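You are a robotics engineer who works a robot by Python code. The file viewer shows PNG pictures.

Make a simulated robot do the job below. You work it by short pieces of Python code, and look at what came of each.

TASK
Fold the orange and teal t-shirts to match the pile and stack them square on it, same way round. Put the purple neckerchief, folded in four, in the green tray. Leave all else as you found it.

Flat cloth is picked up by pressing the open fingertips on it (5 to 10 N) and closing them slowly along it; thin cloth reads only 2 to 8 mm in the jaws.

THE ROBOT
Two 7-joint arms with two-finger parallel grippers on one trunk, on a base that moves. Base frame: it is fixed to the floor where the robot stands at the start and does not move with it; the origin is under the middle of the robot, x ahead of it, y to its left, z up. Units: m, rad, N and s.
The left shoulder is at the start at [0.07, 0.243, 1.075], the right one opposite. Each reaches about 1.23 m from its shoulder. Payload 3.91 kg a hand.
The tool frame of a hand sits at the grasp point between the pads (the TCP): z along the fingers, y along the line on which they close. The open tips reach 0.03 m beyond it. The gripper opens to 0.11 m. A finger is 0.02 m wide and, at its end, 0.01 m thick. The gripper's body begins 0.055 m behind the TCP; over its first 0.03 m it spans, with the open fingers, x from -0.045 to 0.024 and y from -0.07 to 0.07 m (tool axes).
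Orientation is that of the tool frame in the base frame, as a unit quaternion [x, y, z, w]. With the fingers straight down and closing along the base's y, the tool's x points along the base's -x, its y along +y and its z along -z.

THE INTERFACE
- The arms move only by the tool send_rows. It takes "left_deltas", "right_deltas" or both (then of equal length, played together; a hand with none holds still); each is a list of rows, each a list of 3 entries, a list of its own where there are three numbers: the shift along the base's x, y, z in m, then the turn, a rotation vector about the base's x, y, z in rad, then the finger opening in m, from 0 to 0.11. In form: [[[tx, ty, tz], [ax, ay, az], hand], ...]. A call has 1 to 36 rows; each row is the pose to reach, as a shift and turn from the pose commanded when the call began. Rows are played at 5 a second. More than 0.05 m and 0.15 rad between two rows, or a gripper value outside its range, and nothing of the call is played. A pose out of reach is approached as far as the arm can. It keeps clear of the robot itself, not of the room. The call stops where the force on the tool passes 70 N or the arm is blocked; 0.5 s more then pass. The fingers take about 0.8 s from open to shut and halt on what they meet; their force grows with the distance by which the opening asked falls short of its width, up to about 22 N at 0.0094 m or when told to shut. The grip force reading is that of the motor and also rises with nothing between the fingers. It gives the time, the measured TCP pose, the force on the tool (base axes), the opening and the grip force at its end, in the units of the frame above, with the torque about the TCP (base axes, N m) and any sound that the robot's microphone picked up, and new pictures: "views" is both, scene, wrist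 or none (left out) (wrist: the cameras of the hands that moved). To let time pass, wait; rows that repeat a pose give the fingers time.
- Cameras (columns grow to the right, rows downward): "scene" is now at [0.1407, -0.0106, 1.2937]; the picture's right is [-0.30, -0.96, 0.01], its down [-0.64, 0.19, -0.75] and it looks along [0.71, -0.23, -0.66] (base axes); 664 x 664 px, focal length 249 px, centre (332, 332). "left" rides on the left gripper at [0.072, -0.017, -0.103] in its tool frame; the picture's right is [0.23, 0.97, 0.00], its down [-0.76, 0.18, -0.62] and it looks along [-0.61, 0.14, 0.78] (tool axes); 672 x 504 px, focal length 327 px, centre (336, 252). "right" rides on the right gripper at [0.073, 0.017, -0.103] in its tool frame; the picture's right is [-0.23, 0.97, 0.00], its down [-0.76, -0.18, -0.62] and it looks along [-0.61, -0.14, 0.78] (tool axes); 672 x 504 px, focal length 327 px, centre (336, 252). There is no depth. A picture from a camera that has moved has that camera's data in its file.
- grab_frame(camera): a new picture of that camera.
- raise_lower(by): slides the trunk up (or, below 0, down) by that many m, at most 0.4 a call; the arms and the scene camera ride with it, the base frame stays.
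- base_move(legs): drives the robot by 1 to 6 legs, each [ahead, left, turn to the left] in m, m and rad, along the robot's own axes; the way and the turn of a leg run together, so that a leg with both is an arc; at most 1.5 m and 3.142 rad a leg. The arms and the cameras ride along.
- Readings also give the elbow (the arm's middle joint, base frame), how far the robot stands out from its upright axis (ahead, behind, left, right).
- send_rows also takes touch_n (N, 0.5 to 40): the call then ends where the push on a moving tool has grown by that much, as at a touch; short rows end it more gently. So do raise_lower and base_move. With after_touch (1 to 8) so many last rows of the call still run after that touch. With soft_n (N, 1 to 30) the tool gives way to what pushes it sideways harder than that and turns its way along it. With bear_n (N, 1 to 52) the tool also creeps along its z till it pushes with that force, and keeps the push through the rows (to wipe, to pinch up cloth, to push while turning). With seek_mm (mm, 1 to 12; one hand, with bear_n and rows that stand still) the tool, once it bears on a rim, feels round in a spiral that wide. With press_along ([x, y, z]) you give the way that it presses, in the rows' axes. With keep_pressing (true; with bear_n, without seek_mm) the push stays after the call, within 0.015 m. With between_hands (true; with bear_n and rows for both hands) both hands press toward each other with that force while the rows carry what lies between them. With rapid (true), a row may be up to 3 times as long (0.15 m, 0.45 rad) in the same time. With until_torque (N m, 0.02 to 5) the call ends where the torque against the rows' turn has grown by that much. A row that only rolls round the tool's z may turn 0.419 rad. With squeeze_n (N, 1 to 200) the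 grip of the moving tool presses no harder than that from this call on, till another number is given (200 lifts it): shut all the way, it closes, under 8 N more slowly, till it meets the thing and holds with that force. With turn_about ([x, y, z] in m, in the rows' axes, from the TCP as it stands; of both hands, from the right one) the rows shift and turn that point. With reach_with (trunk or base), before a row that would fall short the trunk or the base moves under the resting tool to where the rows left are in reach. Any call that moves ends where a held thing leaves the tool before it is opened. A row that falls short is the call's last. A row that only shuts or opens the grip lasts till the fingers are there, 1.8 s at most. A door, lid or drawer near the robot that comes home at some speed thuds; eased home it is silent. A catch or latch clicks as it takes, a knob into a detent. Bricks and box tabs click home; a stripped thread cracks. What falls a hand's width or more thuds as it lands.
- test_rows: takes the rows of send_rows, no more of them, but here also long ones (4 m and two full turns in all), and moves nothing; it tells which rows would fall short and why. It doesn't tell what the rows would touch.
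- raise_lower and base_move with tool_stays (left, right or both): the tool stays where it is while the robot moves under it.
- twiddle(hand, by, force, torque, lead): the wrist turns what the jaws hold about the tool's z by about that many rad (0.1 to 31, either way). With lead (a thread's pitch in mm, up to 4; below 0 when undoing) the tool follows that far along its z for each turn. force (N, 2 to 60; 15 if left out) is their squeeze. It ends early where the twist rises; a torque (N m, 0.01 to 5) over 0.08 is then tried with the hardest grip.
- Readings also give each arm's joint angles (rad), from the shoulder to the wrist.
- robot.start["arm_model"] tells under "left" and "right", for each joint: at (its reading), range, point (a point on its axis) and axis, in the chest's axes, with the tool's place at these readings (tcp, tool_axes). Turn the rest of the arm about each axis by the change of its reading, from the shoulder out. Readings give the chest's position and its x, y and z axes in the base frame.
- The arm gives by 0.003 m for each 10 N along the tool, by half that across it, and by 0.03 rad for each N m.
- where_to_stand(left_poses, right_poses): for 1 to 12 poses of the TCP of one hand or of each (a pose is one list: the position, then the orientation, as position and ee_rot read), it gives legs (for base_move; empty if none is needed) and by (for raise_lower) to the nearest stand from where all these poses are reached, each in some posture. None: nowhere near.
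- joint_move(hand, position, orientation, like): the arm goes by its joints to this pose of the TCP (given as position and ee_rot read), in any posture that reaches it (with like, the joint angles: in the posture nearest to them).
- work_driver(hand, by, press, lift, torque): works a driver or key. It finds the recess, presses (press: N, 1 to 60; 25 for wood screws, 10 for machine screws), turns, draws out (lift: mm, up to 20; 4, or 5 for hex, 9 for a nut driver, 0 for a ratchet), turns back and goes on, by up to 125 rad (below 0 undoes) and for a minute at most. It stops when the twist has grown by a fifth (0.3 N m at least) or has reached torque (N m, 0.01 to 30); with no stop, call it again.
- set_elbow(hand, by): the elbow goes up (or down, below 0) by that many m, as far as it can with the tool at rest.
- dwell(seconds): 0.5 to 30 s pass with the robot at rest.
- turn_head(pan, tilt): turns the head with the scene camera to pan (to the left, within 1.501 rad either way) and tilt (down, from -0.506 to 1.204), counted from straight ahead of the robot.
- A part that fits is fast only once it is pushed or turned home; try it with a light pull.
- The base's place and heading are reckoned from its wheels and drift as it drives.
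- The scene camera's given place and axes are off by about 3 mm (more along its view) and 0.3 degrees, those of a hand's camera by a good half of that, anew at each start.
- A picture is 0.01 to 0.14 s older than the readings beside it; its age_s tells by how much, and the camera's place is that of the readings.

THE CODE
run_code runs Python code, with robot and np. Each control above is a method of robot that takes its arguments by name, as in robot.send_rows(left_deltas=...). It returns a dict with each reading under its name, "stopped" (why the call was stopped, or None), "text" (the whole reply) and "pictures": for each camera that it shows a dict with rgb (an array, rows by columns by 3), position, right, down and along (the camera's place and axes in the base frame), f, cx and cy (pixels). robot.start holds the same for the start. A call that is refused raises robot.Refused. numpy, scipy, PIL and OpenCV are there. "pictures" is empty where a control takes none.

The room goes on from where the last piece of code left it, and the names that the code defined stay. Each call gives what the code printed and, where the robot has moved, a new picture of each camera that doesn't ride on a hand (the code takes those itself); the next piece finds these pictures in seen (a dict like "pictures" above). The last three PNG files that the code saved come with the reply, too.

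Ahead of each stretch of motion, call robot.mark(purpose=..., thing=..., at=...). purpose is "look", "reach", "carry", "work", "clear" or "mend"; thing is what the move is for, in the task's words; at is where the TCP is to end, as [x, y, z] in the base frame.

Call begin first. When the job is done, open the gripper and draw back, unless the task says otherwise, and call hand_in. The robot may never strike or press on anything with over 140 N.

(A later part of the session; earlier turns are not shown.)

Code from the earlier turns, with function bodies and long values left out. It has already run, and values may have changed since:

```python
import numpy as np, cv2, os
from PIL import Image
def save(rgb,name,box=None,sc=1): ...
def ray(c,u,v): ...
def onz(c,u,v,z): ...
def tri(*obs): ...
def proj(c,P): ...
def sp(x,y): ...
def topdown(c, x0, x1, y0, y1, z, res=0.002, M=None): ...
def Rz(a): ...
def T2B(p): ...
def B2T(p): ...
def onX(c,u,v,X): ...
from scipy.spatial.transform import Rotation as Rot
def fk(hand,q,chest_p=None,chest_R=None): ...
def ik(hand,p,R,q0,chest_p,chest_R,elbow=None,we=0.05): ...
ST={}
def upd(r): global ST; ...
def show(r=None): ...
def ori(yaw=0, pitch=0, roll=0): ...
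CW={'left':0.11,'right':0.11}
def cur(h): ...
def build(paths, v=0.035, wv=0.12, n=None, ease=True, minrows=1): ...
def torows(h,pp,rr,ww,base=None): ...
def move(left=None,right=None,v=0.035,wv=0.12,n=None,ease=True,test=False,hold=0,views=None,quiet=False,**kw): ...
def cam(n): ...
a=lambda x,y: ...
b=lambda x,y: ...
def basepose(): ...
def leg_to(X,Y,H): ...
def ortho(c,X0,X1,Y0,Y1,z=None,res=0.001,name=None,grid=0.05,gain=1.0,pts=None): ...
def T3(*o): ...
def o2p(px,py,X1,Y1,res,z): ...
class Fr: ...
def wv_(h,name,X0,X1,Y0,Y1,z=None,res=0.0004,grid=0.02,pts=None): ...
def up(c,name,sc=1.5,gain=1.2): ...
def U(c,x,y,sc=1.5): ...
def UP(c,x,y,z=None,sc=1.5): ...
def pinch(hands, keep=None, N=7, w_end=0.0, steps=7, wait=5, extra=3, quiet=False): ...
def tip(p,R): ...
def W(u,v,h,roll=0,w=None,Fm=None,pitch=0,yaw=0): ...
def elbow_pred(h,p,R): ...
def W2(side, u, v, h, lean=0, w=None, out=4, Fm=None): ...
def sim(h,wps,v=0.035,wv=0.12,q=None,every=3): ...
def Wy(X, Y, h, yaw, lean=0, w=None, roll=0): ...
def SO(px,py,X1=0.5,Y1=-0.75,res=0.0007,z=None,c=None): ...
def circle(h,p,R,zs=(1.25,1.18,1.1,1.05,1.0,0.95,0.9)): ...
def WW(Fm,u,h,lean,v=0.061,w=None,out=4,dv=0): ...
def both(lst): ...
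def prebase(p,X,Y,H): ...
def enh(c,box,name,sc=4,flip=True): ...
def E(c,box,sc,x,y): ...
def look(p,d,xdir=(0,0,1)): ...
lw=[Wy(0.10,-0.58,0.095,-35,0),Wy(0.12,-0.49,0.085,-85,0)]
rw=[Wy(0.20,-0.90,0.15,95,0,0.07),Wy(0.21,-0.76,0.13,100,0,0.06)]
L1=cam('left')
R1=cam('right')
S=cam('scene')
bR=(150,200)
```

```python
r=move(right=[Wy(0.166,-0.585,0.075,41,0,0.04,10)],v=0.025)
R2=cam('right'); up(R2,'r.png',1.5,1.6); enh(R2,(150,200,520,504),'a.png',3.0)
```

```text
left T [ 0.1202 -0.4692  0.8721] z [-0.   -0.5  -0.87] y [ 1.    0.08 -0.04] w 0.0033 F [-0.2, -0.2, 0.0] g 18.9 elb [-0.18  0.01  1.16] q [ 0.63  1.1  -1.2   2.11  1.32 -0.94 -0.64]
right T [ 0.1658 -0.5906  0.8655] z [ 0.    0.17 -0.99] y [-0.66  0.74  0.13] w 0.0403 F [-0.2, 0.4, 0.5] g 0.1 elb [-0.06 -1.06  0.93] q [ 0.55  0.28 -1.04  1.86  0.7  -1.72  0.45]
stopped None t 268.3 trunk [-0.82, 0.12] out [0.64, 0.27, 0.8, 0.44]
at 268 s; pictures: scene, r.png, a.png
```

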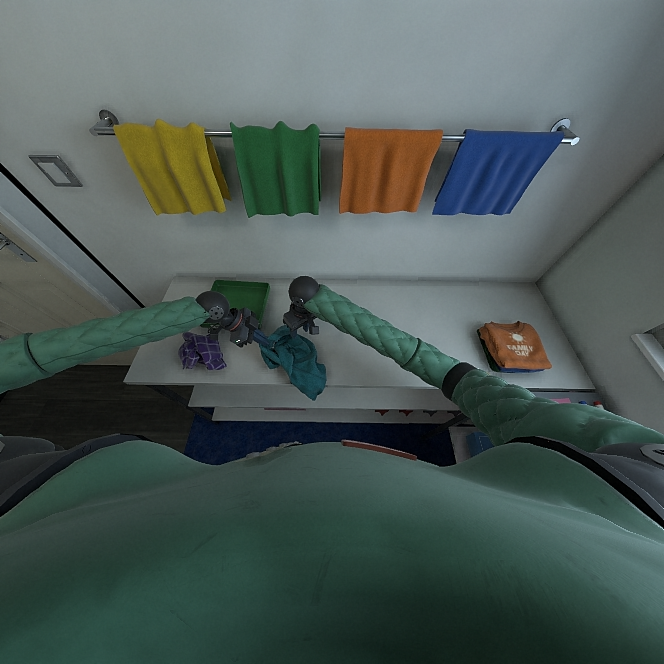

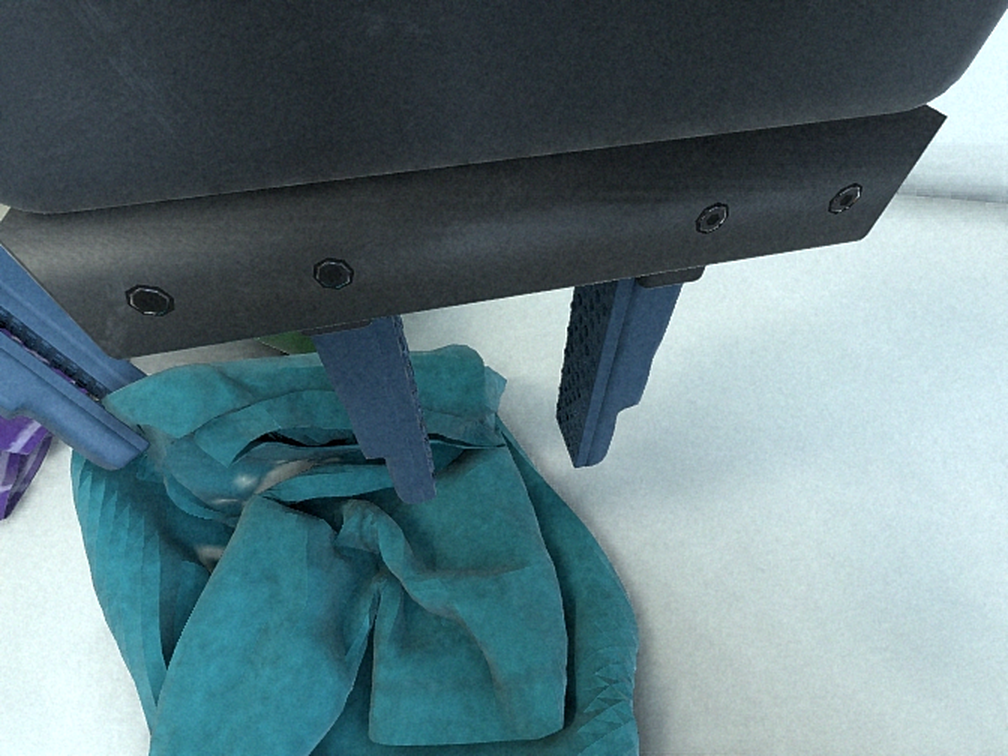

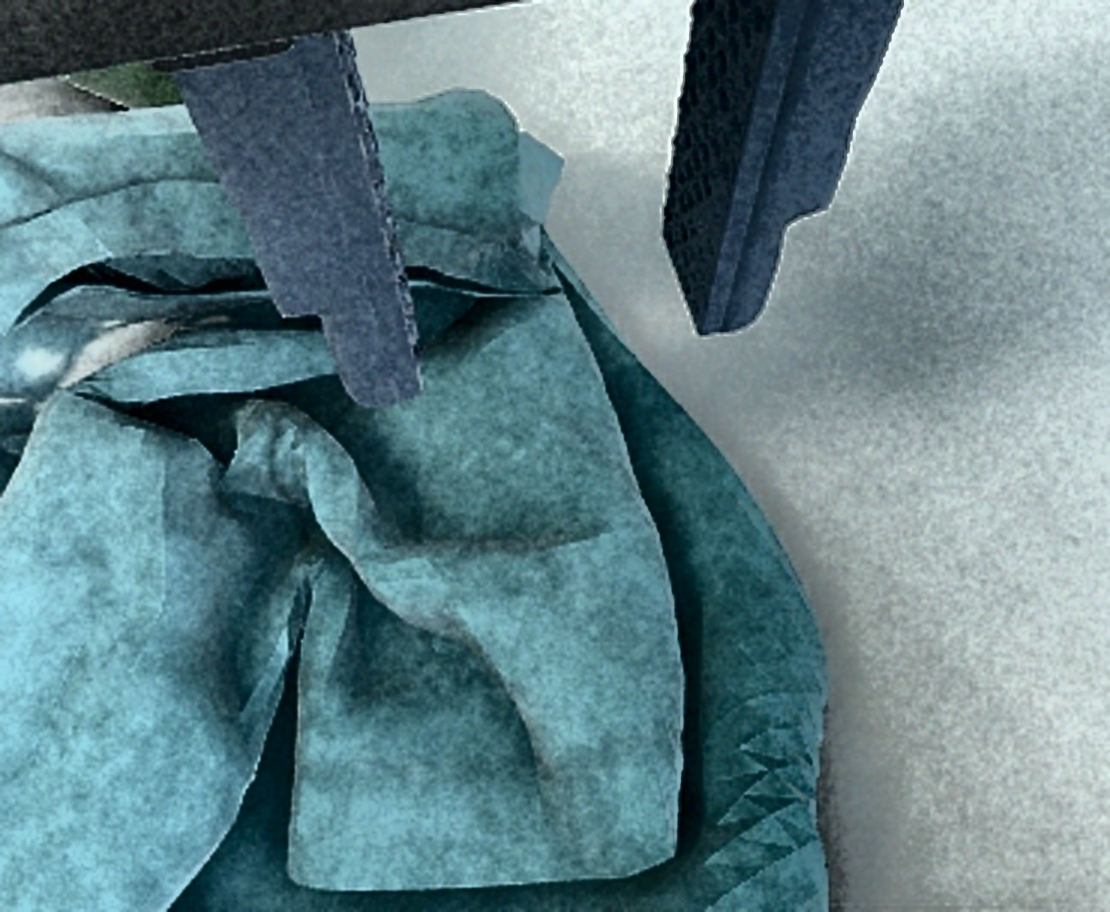

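```python
for n,a_,b_ in[('low',(207,492),(290,882)),('tip',(415,592),(676,858)),('crease',(515,395),(608,535)),('collar tip',(598,237),(562,291)),('body edge',(515,650),(826,700))]:
    print(n,T3(E(R1,bR,3.2,*a_),E(R2,bR,3.0,*b_)))
for z in (0.775,0.78,0.785,0.79,0.80):
    print(z,'R1',[B2T(onz(*E(R1,bR,3.2,*xy),z)).round(3)[:2] for xy in [(540,465),(570,370),(598,275)]],'R2',[B2T(onz(*E(R2,bR,3.0,*xy),z)).round(3)[:2] for xy in [(680,650),(655,520),(603,380)]])
```

```text
low (array([ 0.0863, -0.5739,  0.7869]), 0.0001)
tip (array([ 0.1147, -0.6251,  0.7948]), 0.0)
crease (array([ 0.1532, -0.5953,  0.7909]), 0.0008)
collar tip (array([ 0.1983, -0.561 ,  0.7848]), 0.0002)
body edge (array([ 0.1337, -0.6413,  0.7958]), 0.0093)
0.775 R1 [array([ 0.153, -0.605]), array([ 0.172, -0.586]), array([ 0.195, -0.565])] R2 [array([ 0.144, -0.612]), array([ 0.164, -0.598]), array([ 0.187, -0.576])]
0.78 R1 [array([ 0.152, -0.608]), array([ 0.171, -0.59 ]), array([ 0.193, -0.569])] R2 [array([ 0.143, -0.613]), array([ 0.162, -0.599]), array([ 0.185, -0.577])]
0.785 R1 [array([ 0.151, -0.61 ]), array([ 0.17 , -0.593]), array([ 0.191, -0.572])] R2 [array([ 0.142, -0.613]), array([ 0.16 , -0.601]), array([ 0.182, -0.579])]
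0.79 R1 [array([ 0.15 , -0.613]), array([ 0.168, -0.596]), array([ 0.189, -0.576])] R2 [array([ 0.141, -0.614]), array([ 0.159, -0.602]), array([ 0.18 , -0.581])]
0.8 R1 [array([ 0.148, -0.619]), array([ 0.165, -0.602]), array([ 0.185, -0.583])] R2 [array([ 0.138, -0.616]), array([ 0.155, -0.604]), array([ 0.175, -0.584])]
at 268 s; pictures: none, as the robot has not moved
```

```python
def soft(h,k=0,steps=6,dz=0.0):
    w0=CW[h]; R=Rot.from_quat(ST[h+'_ee_rot']).as_matrix(); y=R[:,1].copy(); rows=[]
    ws=list(np.linspace(w0,0,steps+1)[1:])+[0,0]
    for i,w in enumerate(ws):
        rows.append([(k*y*(w0-max(w,0.004))/2+np.array([0,0,dz*min(1,(i+1)/steps)])).tolist(),[0,0,0],float(w)])
    CW[h]=0.0; return upd(robot.send_rows(**{h+'_deltas':rows}))
r=move(right=[Wy(0.163,-0.581,0.015,41,0,0.036,8)],v=0.016,quiet=True)
R=cam('right'); up(R,'r0.png',1.2,1.6)
robot.mark(purpose="work",thing="teal t-shirt",at=list(T2B([0.2,-0.95,1.15])))
r=soft('right',-1); show()
R=cam('right'); up(R,'r1.png',1.2,1.6)
r=move(right=[Wy(0.172,-0.60,0.05,50,0,None,8),Wy(0.165,-0.65,0.10,70,0,None,8)],v=0.02)
R=cam('right'); up(R,'r2.png',1.2,1.6)
```

```text
left T [ 0.1203 -0.4691  0.8721] z [ 0.   -0.5  -0.87] y [ 1.    0.08 -0.04] w 0.0033 F [0.0, -0.4, 0.0] g 18.6 elb [-0.18  0.01  1.16] q [ 0.63  1.1  -1.2   2.11  1.32 -0.94 -0.64]
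right T [ 0.1728 -0.5966  0.8039] z [ 0.    0.14 -0.99] y [-0.66  0.75  0.1 ] w 0.0024 F [0.1, 0.2, 0.8] g 21.9 elb [-0.07 -1.06  0.93] q [ 0.52  0.28 -1.07  1.77  0.65 -1.63  0.4 ]
stopped None t 272.5 trunk [-0.82, 0.12] out [0.65, 0.27, 0.8, 0.44]
left T [ 0.1202 -0.469   0.8721] z [-0.   -0.5  -0.87] y [ 1.    0.08 -0.04] w 0.0033 F [0.0, -0.3, 0.0] g 19.2 elb [-0.18  0.01  1.16] q [ 0.63  1.1  -1.2   2.11  1.32 -0.94 -0.64]
right T [ 0.1657 -0.6544  0.8905] z [-0.01  0.14 -0.99] y [-0.94  0.34  0.05] w 0.0024 F [0.1, 0.2, 0.2] g 22.1 elb [-0.04 -1.13  0.98] q [ 0.64  0.42 -1.1   1.95  0.83 -1.7   0.  ]
stopped None t 274.5 trunk [-0.82, 0.12] out [0.65, 0.27, 0.8, 0.52]
at 275 s; pictures: scene, r0.png, r1.png, r2.png
```

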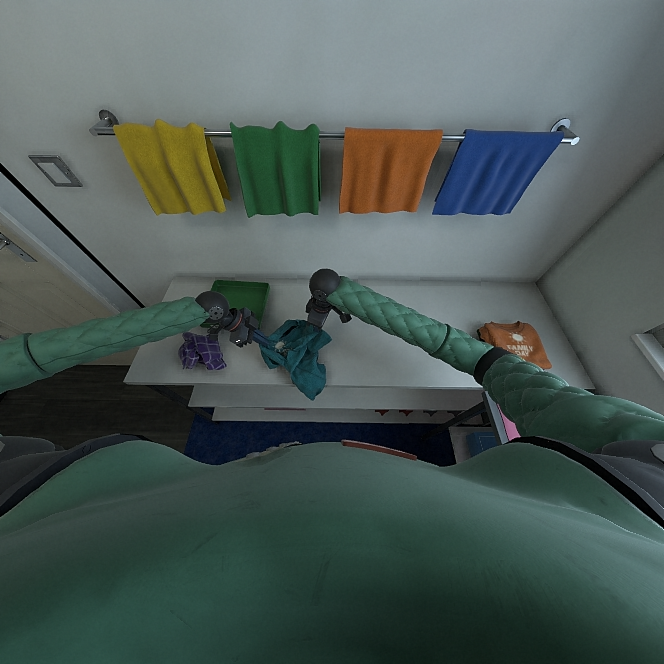

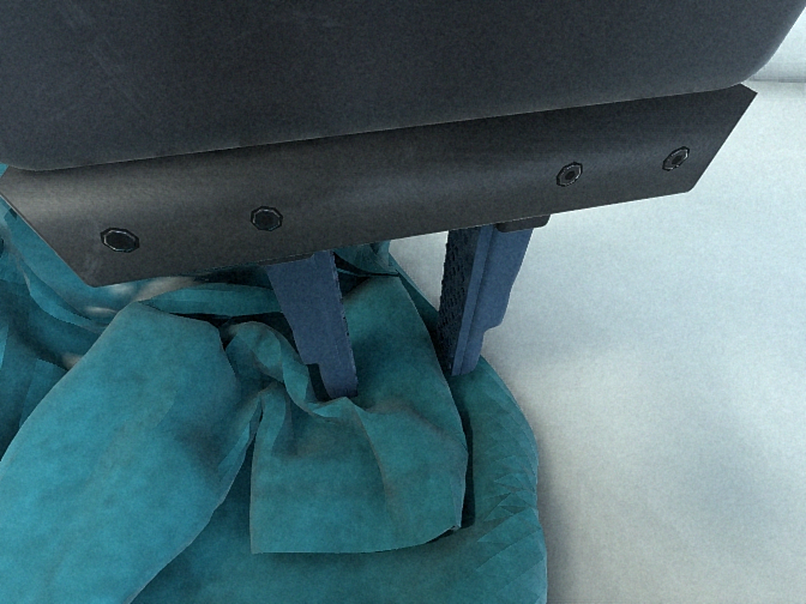

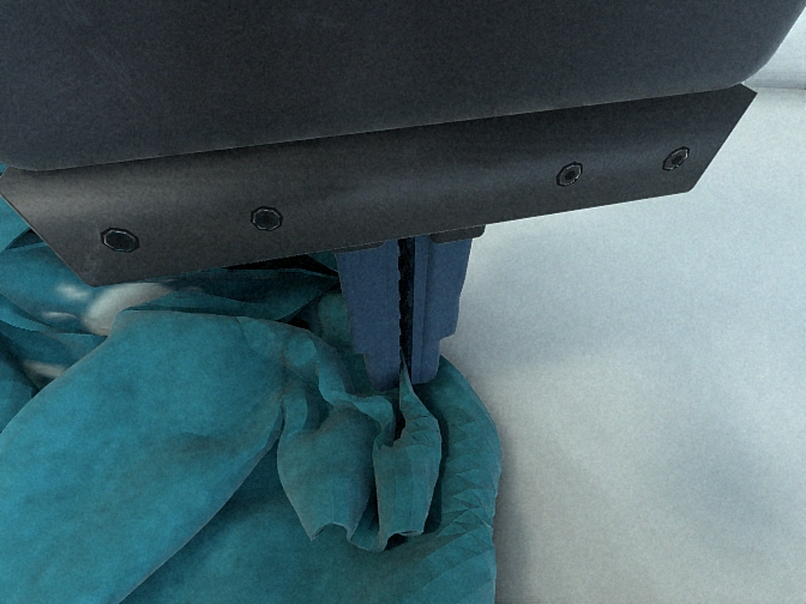

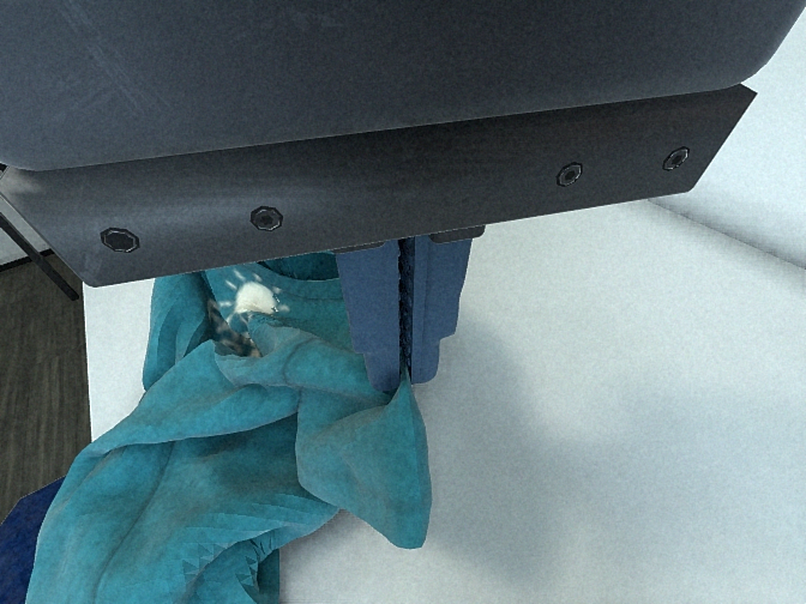

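```python
lw=[Wy(0.13,-0.54,0.20,-90,-10,None,-20),Wy(0.13,-0.63,0.34,-90,-25,None,-15),Wy(0.14,-0.69,0.44,-90,-35,None,-12)]
rw=[Wy(0.14,-0.75,0.20,88,-10,None,12),Wy(0.13,-0.85,0.33,90,-25,None,15),Wy(0.14,-0.92,0.425,90,-35,None,18)]
move(left=lw,right=rw,test=True); sim('right',rw,every=5); sim('left',lw,every=5)
r=move(left=lw,right=rw,v=0.03)
S=cam('scene'); enh(S,(280,200,490,400),'a.png',5,False)
```

```text
15 right hand would fall short: row 12, 13, 14, 15 (row 12: joint 4 at its end (1 is at the shoulder); short by 0.029 m and 0.052 rad; the last pose is in reach with the trunk moved by -0.15 m; with reach_with the robot looks for a place from which the rows are in reach)
0 [ 0.16 -0.67  0.9 ] q [ 0.65  0.44 -1.1   1.98  0.83 -1.7  -0.03] e 0.0 elb [-0.03 -1.15  0.98]
5 [ 0.13 -0.77  1.  ] q [ 0.7   0.68 -1.06  2.27  0.85 -1.63 -0.27] e 0.0 elb [-0.05 -1.26  1.05]
10 [ 0.12 -0.87  1.13] q [ 0.74  0.96 -0.87  2.51  0.9  -1.52 -0.35] e 0.0 elb [-0.11 -1.37  1.14]
14 [ 0.12 -0.93  1.21] q [ 0.37  0.44 -0.09  2.51  0.82 -2.01 -0.93] e 0.017 elb [-0.14 -1.18  0.93]
0 [ 0.12 -0.48  0.89] q [ 0.65  1.1  -1.19  2.12  1.3  -0.96 -0.63] e 0.0 elb [-0.17  0.    1.17]
5 [ 0.12 -0.55  1.02] q [ 0.81  1.   -1.16  2.35  1.01 -1.26 -0.35] e 0.0 elb [-0.11 -0.03  1.17]
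10 [ 0.12 -0.65  1.16] q [ 1.03  0.75 -1.15  2.49  0.85 -1.63 -0.11] e 0.0 elb [ 0.02 -0.12  1.18]
13 [ 0.12 -0.68  1.23] q [ 1.14  0.62 -1.15  2.48  0.83 -1.77 -0.05] e 0.0 elb [ 0.07 -0.18  1.2 ]
time_s: 279.0
left_position: [0.793, -0.433, 1.1551]
left_ee_rot: [0.531, 0.804, 0.141, 0.228]
left_wrist_force: [0.1, -0.4, -0.2]
left_torque: [-0.04, 0.0, 0.0]
left_width: 0.0033
left_gripper_force: 19.5
left_joint angles: [1.033, 0.747, -1.171, 2.498, 0.845, -1.63, -0.091]
left_elbow: [0.468, -0.008, 1.171]
right_position: [0.8955, -0.6368, 1.1315]
right_ee_rot: [0.836, -0.482, 0.006, -0.262]
right_wrist_force: [-0.1, 0.1, 0.1]
right_torque: [0.04, 0.04, 0.0]
right_width: 0.0024
right_gripper_force: 21.9
right_joint angles: [0.726, 0.977, -0.864, 2.525, 0.906, -1.501, -0.346]
right_elbow: [0.91, -1.195, 1.147]
right hand out of reach, approached as far as the arm can: row 13 (row 13: joint 4 at its end (1 is at the shoulder); short by 0.016 m and 0.035 rad)
left joints allow a turn about the tool's z of: [3.84, -3.491]
right joints allow a turn about the tool's z of: [3.84, -2.793]
trunk travel left (down, up): [-0.82, 0.12]
robot x, y, heading: [0.3358, -0.7247, 0.466]
stands out: [0.57, 0.27, 0.68, 0.77]
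chest position: [0.3457, -0.7227, 1.3777]
chest axes: [[0.8949, 0.4462, -0.0072], [-0.4462, 0.8949, 0.0006], [0.0067, 0.0027, 1.0]]
head pan, tilt: [-0.002, 0.998]
left T [ 0.1183 -0.641   1.1551] z [ 0.46 -0.24 -0.86] y [0.88 0.   0.47] w 0.0033 F [0.1, -0.4, -0.2] g 19.5 elb [ 0.02 -0.12  1.17] q [ 1.03  0.75 -1.17  2.5   0.84 -1.63 -0.09]
right T [ 0.1192 -0.8692  1.1315] z [ 0.43  0.27 -0.86] y [-0.9   0.   -0.44] w 0.0024 F [-0.1, 0.1, 0.1] g 21.9 elb [-0.12 -1.38  1.15] q [ 0.73  0.98 -0.86  2.52  0.91 -1.5  -0.35]
stopped None t 279.0 trunk [-0.82, 0.12] out [0.57, 0.27, 0.68, 0.77]
at 279 s; pictures: scene, a.png
```

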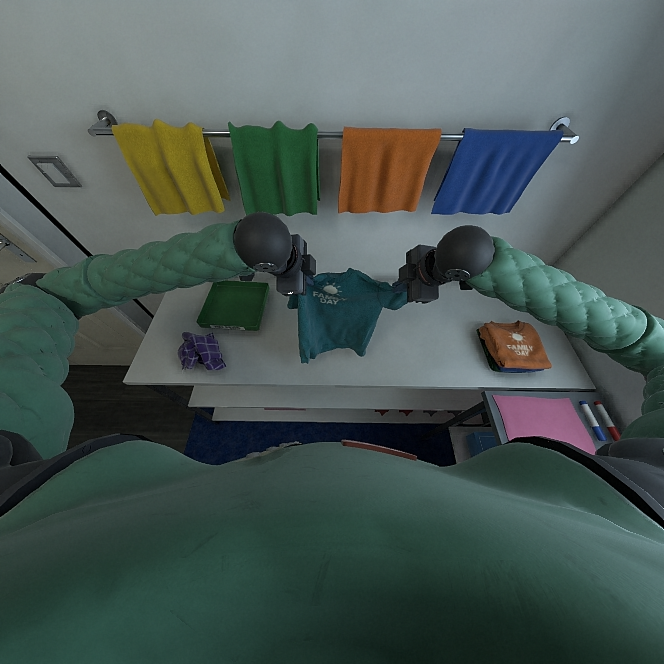

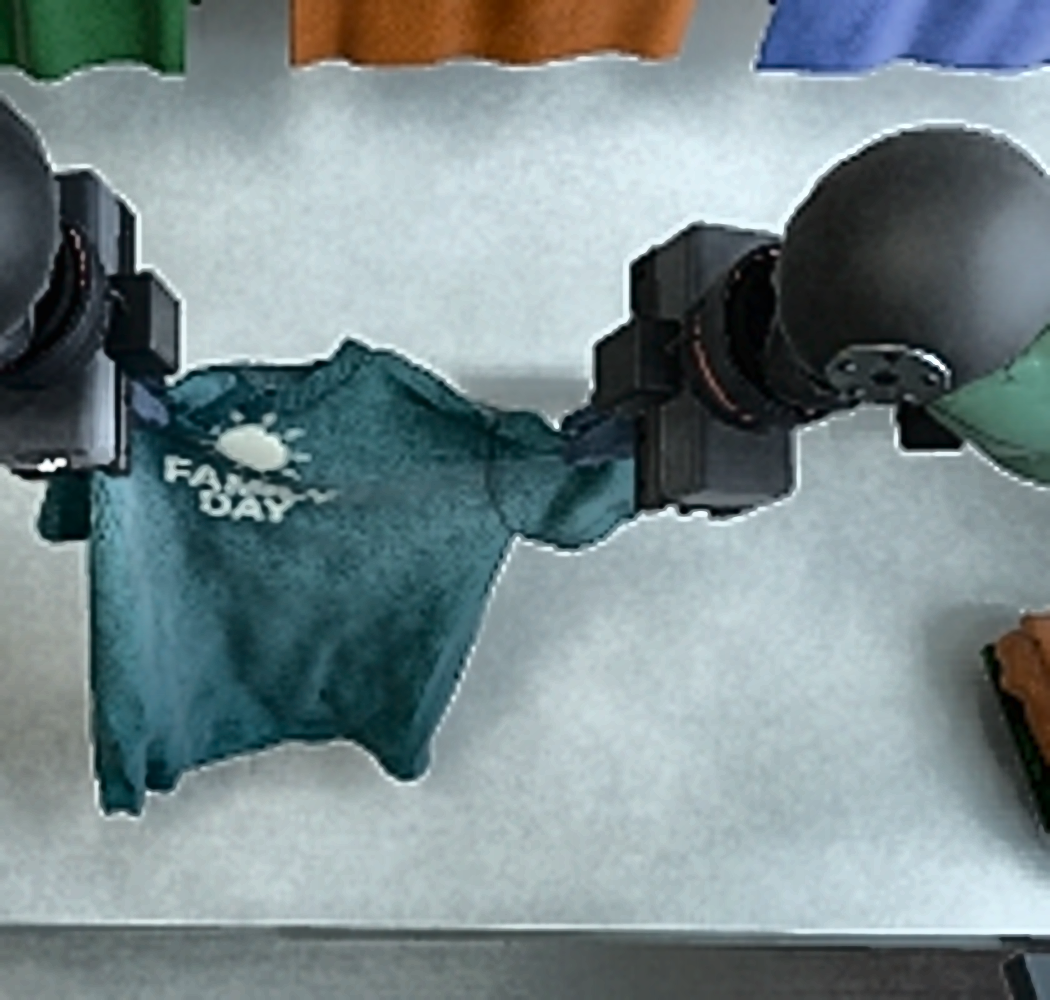

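```python
def safe(**kw):
    paths={h:kw[h] for h in('left','right') if kw.get(h)}
    out,N=build(paths,kw.get('v',0.035),kw.get('wv',0.12),kw.get('n'))
    st=max(1,int(np.ceil(N/36))); idx=list(range(st-1,N,st)); 
    if idx[-1]!=N-1: idx[-1]=N-1
    t=robot.test_rows(**{h+'_deltas':torows(h,out[h][0][idx],out[h][1][idx],out[h][2][idx]) for h in paths})['text']
    if 'every row' not in t: print('NOT RUN:',t); raise SystemExit
    return move(**kw)
pa=[(0.25,0.385,-38),(0.365,0.375,-45)]
pb=[(0.355,0.33,-45),(0.25,0.215,-42),(0.12,0.095,-38),(0.045,0.035,-35)]
def LR(ps): return dict(left=[Wy(X,-0.745,h,-90,l,None,-10) for X,h,l in ps],right=[Wy(X+0.008*(1-h/0.375),-0.958,h-0.008*h/0.375,90,l,None,12) for X,h,l in ps])
sim('right',LR(pa+pb)['right'],every=5)
r=safe(**LR(pa),v=0.03)
S=cam('scene'); enh(S,(280,200,490,400),'a.png',4,False)
r=safe(**LR(pb),v=0.03)
S=cam('scene'); ortho(S,-0.08,0.5,-1.15,-0.45,res=0.0007,name='b.png',gain=1.7)
```

```text
0 [ 0.13 -0.89  1.14] q [ 0.74  0.98 -0.86  2.5   0.91 -1.5  -0.38] e 0.0 elb [-0.11 -1.39  1.15]
5 [ 0.23 -0.96  1.16] q [ 0.76  1.08 -0.8   2.34  0.86 -1.33 -0.56] e 0.0 elb [-0.14 -1.42  1.18]
10 [ 0.33 -0.96  1.09] q [ 0.72  0.97 -0.85  2.13  0.66 -1.14 -0.65] e 0.0 elb [-0.12 -1.38  1.14]
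15 [ 0.2  -0.96  0.96] q [ 0.44  1.07 -0.91  2.26  0.43 -1.04 -0.48] e 0.0 elb [-0.21 -1.41  1.12]
20 [ 0.09 -0.96  0.86] q [ 0.2   1.12 -0.97  2.31  0.19 -0.96 -0.34] e 0.0 elb [-0.27 -1.42  1.11]
23 [ 0.04 -0.96  0.82] q [ 0.11  1.12 -1.    2.31  0.09 -0.93 -0.28] e 0.0 elb [-0.3  -1.43  1.11]
left T [ 0.3446 -0.74    1.1566] z [ 0.7  -0.18 -0.69] y [ 0.71 -0.    0.71] w 0.0033 F [-0.2, -0.5, -0.6] g 19.4 elb [ 0.1  -0.22  1.19] q [ 1.16  0.51 -1.28  2.04  0.54 -1.46 -0.26]
right T [ 0.3447 -0.9637  1.1476] z [ 0.69  0.21 -0.69] y [-0.71  0.   -0.71] w 0.0024 F [0.2, -0.1, -0.1] g 21.8 elb [-0.11 -1.38  1.16] q [ 0.78  0.98 -0.81  2.14  0.74 -1.18 -0.67]
stopped None t 284.0 trunk [-0.82, 0.12] out [0.8, 0.27, 0.56, 0.78]
left T [ 0.0272 -0.7387  0.8209] z [ 0.56 -0.17 -0.81] y [0.82 0.   0.57] w 0.0033 F [0.1, -0.4, -0.2] g 18.8 elb [-0.06 -0.2   0.99] q [ 0.65  0.56 -1.64  2.19 -0.01 -1.46  0.06]
right T [ 0.0346 -0.9633  0.8208] z [ 0.56  0.21 -0.8 ] y [-0.82  0.   -0.57] w 0.0024 F [0.0, 0.4, 0.3] g 22.3 elb [-0.31 -1.42  1.12] q [ 0.07  1.13 -0.97  2.31  0.08 -0.91 -0.28]
stopped None t 288.6 trunk [-0.82, 0.12] out [0.48, 0.27, 0.57, 0.81]
at 289 s; pictures: scene, a.png, b.png
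```

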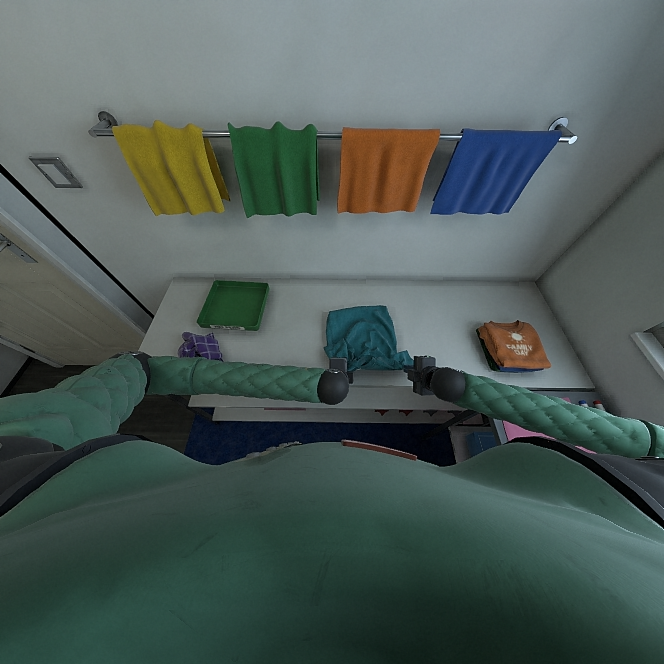

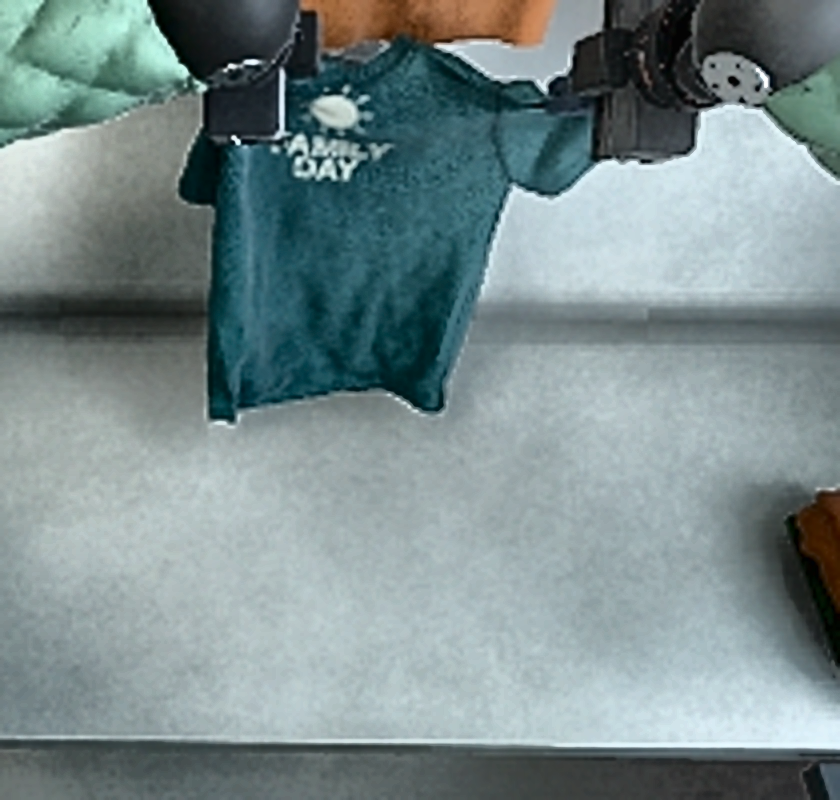

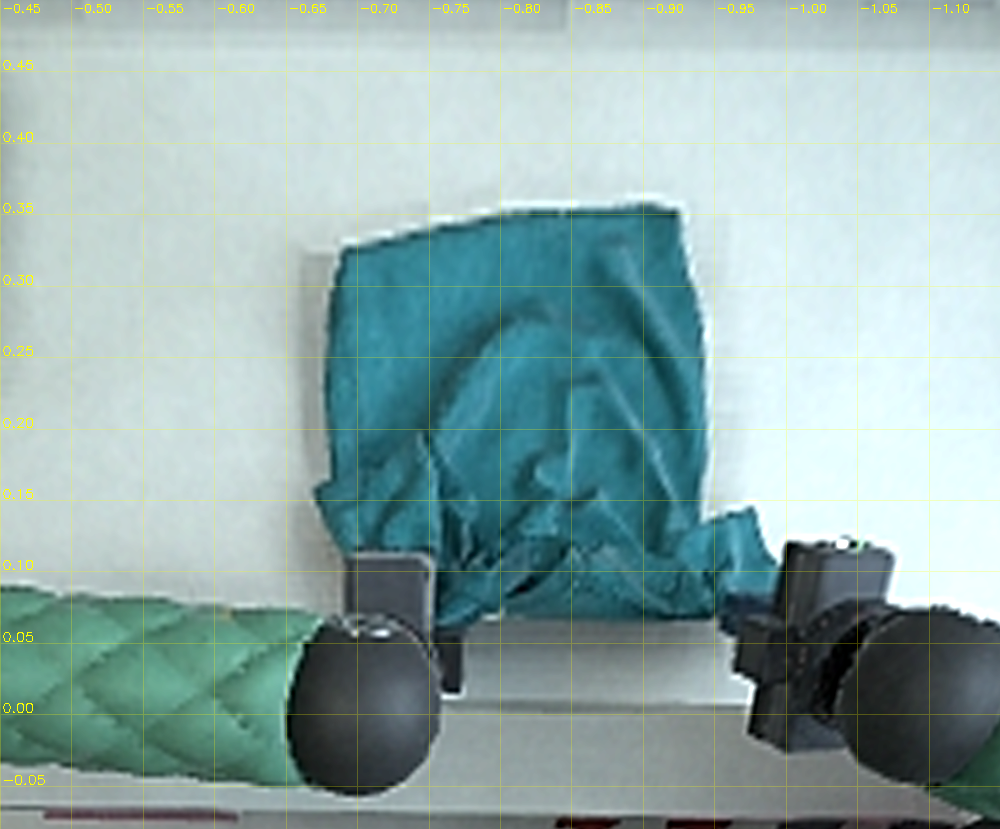

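```python
robot.mark(purpose="reach",thing="teal t-shirt",at=list(T2B([0.32,-0.92,0.83])))
r=move(left=[Wy(0.043,-0.745,0.032,-90,-35,0.035,-10)],right=[Wy(0.05,-0.958,0.032,90,-35,0.035,12)],n=3,quiet=True)
r=safe(left=[Wy(0.04,-0.72,0.10,-90,-20,0.05,-5),Wy(0.13,-0.67,0.13,-90,0,0.07,0)],right=[Wy(0.05,-0.97,0.10,90,-20,0.05,5),Wy(0.13,-0.97,0.13,90,0,0.07,0)],v=0.035,quiet=True)
L0=cam('left');R0=cam('right')
r=safe(left=[Wy(0.30,-0.68,0.10,-90,0,0.07,0)],right=[Wy(0.31,-0.94,0.10,90,0,0.07,0)],v=0.035)
L1=cam('left');R1=cam('right'); up(L1,'l.png',1.5,1.6); up(R1,'r.png',1.5,1.6)
S=cam('scene'); ortho(S,-0.08,0.5,-1.15,-0.45,res=0.0007,name='b.png',gain=1.7)
```

```text
left T [ 0.2993 -0.6806  0.8911] z [ 0. -0. -1.] y [ 1. -0.  0.] w 0.07 F [-0.2, -0.2, -0.1] g 0.2 elb [ 0.05 -0.24  1.09] q [ 0.93  0.48 -1.29  1.71  1.   -1.6  -0.43]
right T [ 0.309  -0.9408  0.8912] z [ 0.    0.01 -1.  ] y [-1. -0. -0.] w 0.0697 F [-0.1, -0.2, 0.0] g 0.1 elb [-0.06 -1.29  1.07] q [ 0.71  0.75 -0.96  1.78  0.97 -1.62 -0.74]
stopped None t 294.6 trunk [-0.82, 0.12] out [0.79, 0.27, 0.55, 0.69]
at 295 s; pictures: scene, l.png, r.png, b.png
```

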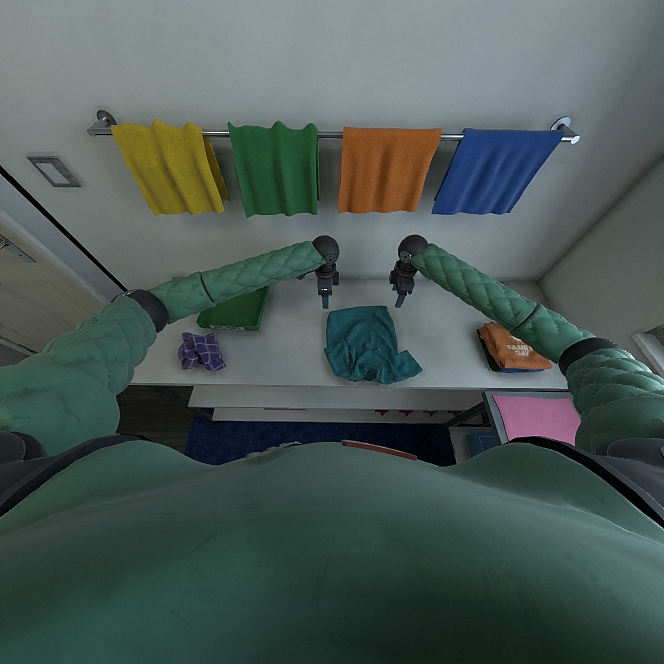

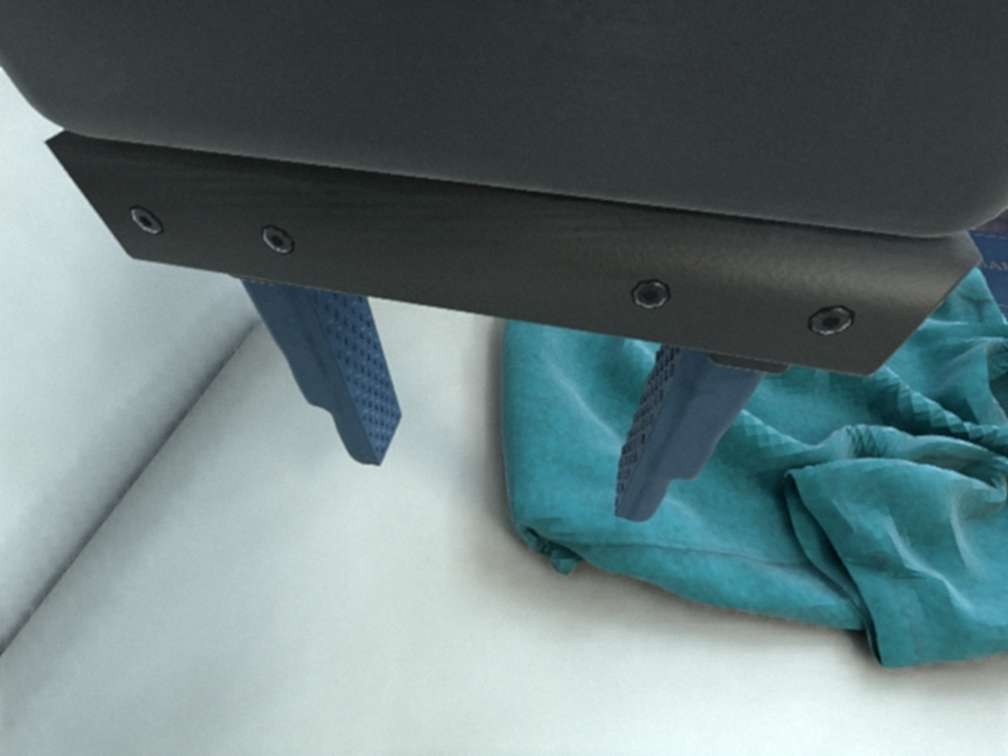

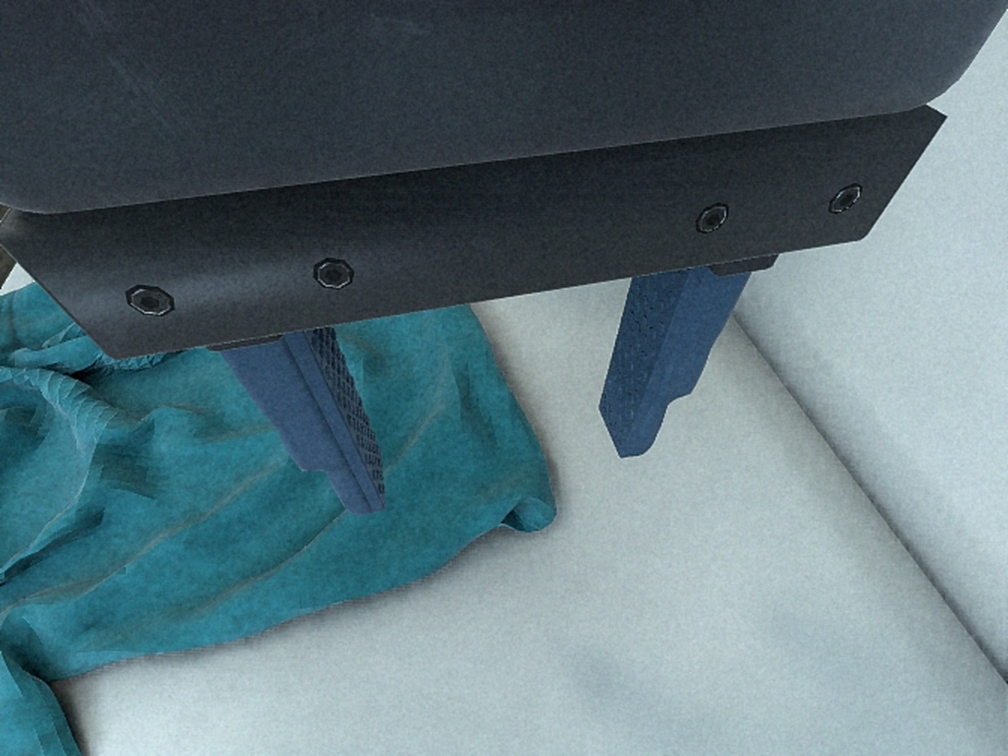

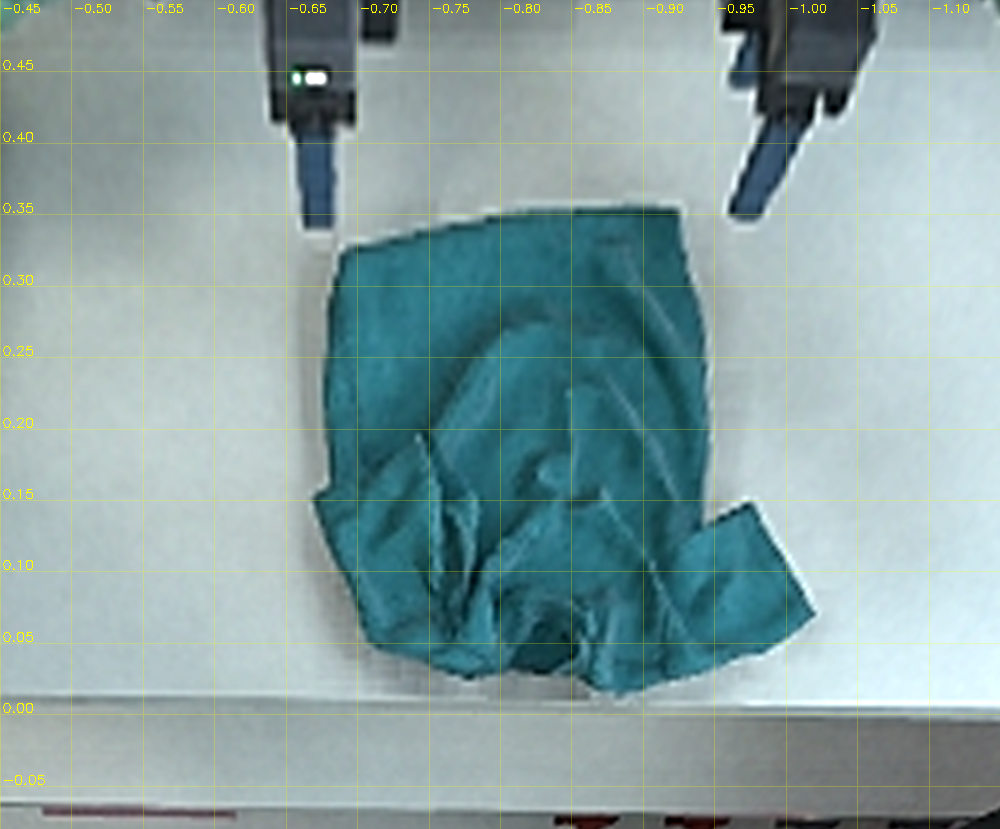

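```python
ortho(L1,0.1,0.4,-0.86,-0.62,z=0.77,res=0.0004,name='a.png',gain=1.6,grid=0.02)
ortho(R1,0.1,0.4,-1.0,-0.76,z=0.77,res=0.0004,name='b.png',gain=1.6,grid=0.02)
save(np.hstack([np.array(Image.open('a.png')),np.array(Image.open('b.png'))]),'c.png')
ortho(L0,-0.02,0.3,-0.9,-0.62,z=0.775,res=0.0004,name='a.png',gain=1.6,grid=0.02)
ortho(R0,-0.02,0.3,-1.04,-0.76,z=0.775,res=0.0004,name='b.png',gain=1.6,grid=0.02)
save(np.hstack([np.array(Image.open('a.png')),np.array(Image.open('b.png'))]),'d.png'); os.remove('a.png'); os.remove('b.png')
```

```text
at 295 s; pictures: c.png, d.png
```

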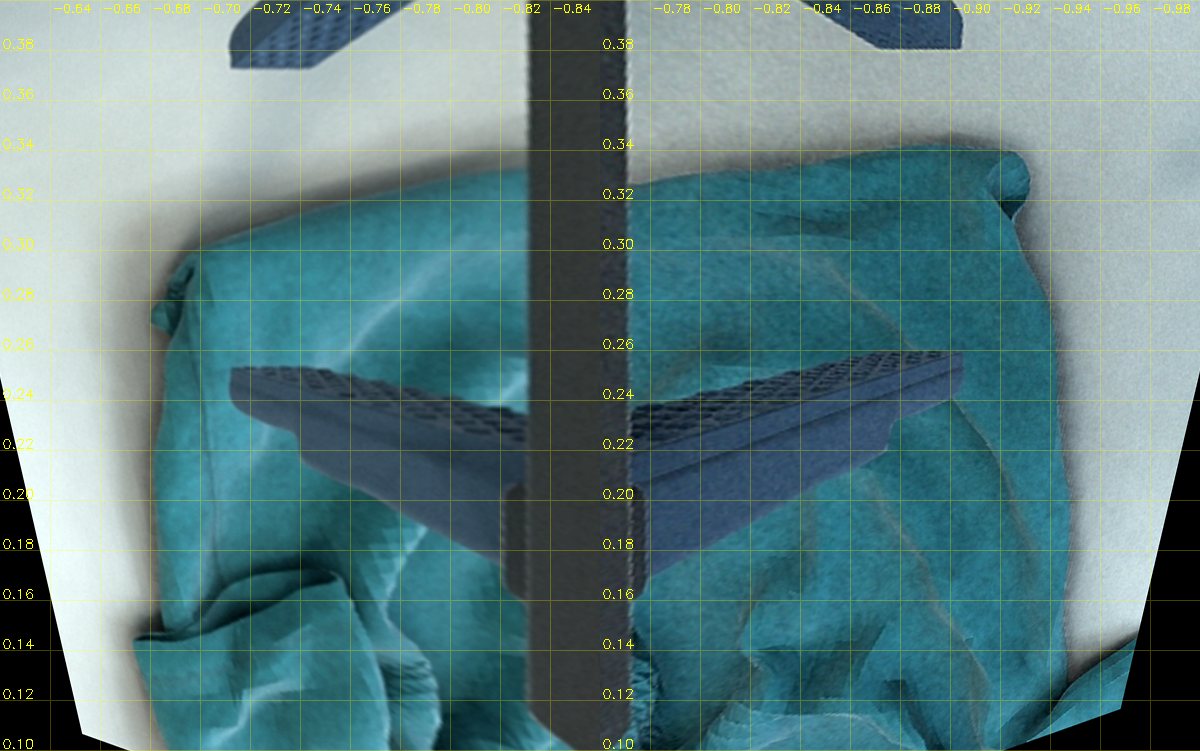

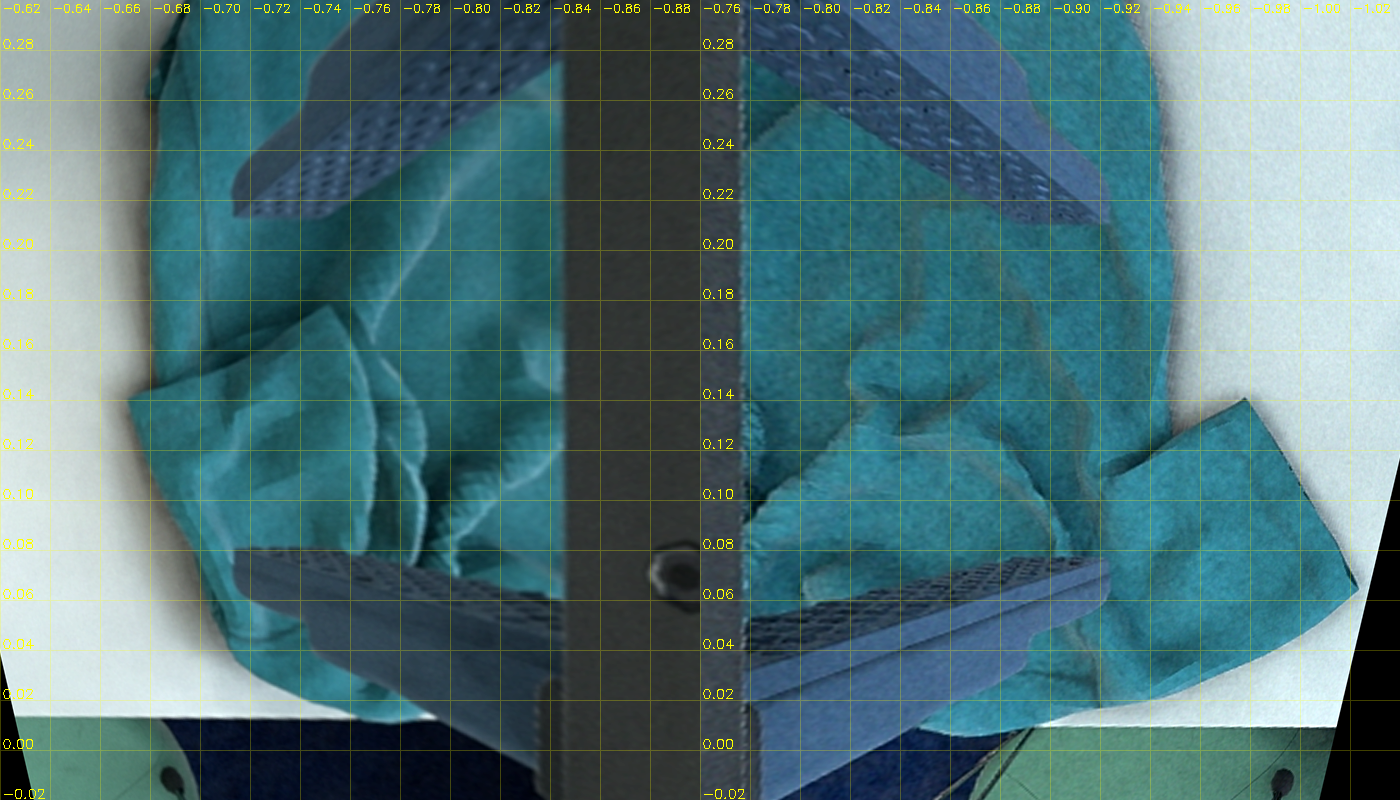

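```python
robot.mark(purpose="work",thing="teal t-shirt",at=list(T2B([0.21,-0.94,0.81])))
r=safe(left=[Wy(0.245,-0.695,0.05,-90,0,0.032),Wy(0.236,-0.696,0.010,-90,0,0.032)],right=[Wy(0.272,-0.929,0.05,90,0,0.032),Wy(0.264,-0.928,0.010,90,0,0.032)],v=0.022,quiet=True)
r=pinch(['left','right'],steps=6,wait=3,extra=2)
r=safe(left=[Wy(0.26,-0.692,0.05,-90),Wy(0.32,-0.686,0.125,-90,-8)],right=[Wy(0.28,-0.932,0.05,90),Wy(0.33,-0.938,0.125,90,-8)],v=0.025)
L=cam('left');R=cam('right'); up(L,'l.png',1.2,1.6); up(R,'r.png',1.2,1.6)
```

```text
left T [ 0.2361 -0.6965  0.7928] z [ 0.01  0.   -1.  ] y [ 1.   -0.    0.01] w 0.0033 F [-0.3, 0.6, 6.4] g 22.0 elb [ 0.02 -0.25  1.04] q [ 0.81  0.47 -1.36  1.71  0.88 -1.51 -0.38]
right T [ 0.2648 -0.9273  0.7941] z [-0. -0. -1.] y [-1.  0.  0.] w 0.0033 F [0.0, -0.9, 8.0] g 21.9 elb [-0.09 -1.28  1.04] q [ 0.61  0.73 -1.02  1.75  0.87 -1.52 -0.72]
stopped None t 305.4 trunk [-0.82, 0.12] out [0.74, 0.27, 0.54, 0.68]
left T [ 0.3157 -0.6857  0.9125] z [ 0.13 -0.   -0.99] y [0.99 0.01 0.13] w 0.0031 F [0.2, -0.7, -0.2] g 22.1 elb [ 0.06 -0.24  1.09] q [ 0.94  0.48 -1.28  1.75  0.89 -1.58 -0.4 ]
right T [ 0.3258 -0.9388  0.9127] z [ 0.14  0.   -0.99] y [-0.99  0.   -0.14] w 0.0033 F [-0.1, 0.4, 0.2] g 22.0 elb [-0.06 -1.29  1.08] q [ 0.72  0.76 -0.96  1.83  0.88 -1.57 -0.73]
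stopped None t 307.3 trunk [-0.82, 0.12] out [0.79, 0.27, 0.55, 0.69]
at 308 s; pictures: scene, l.png, r.png
```

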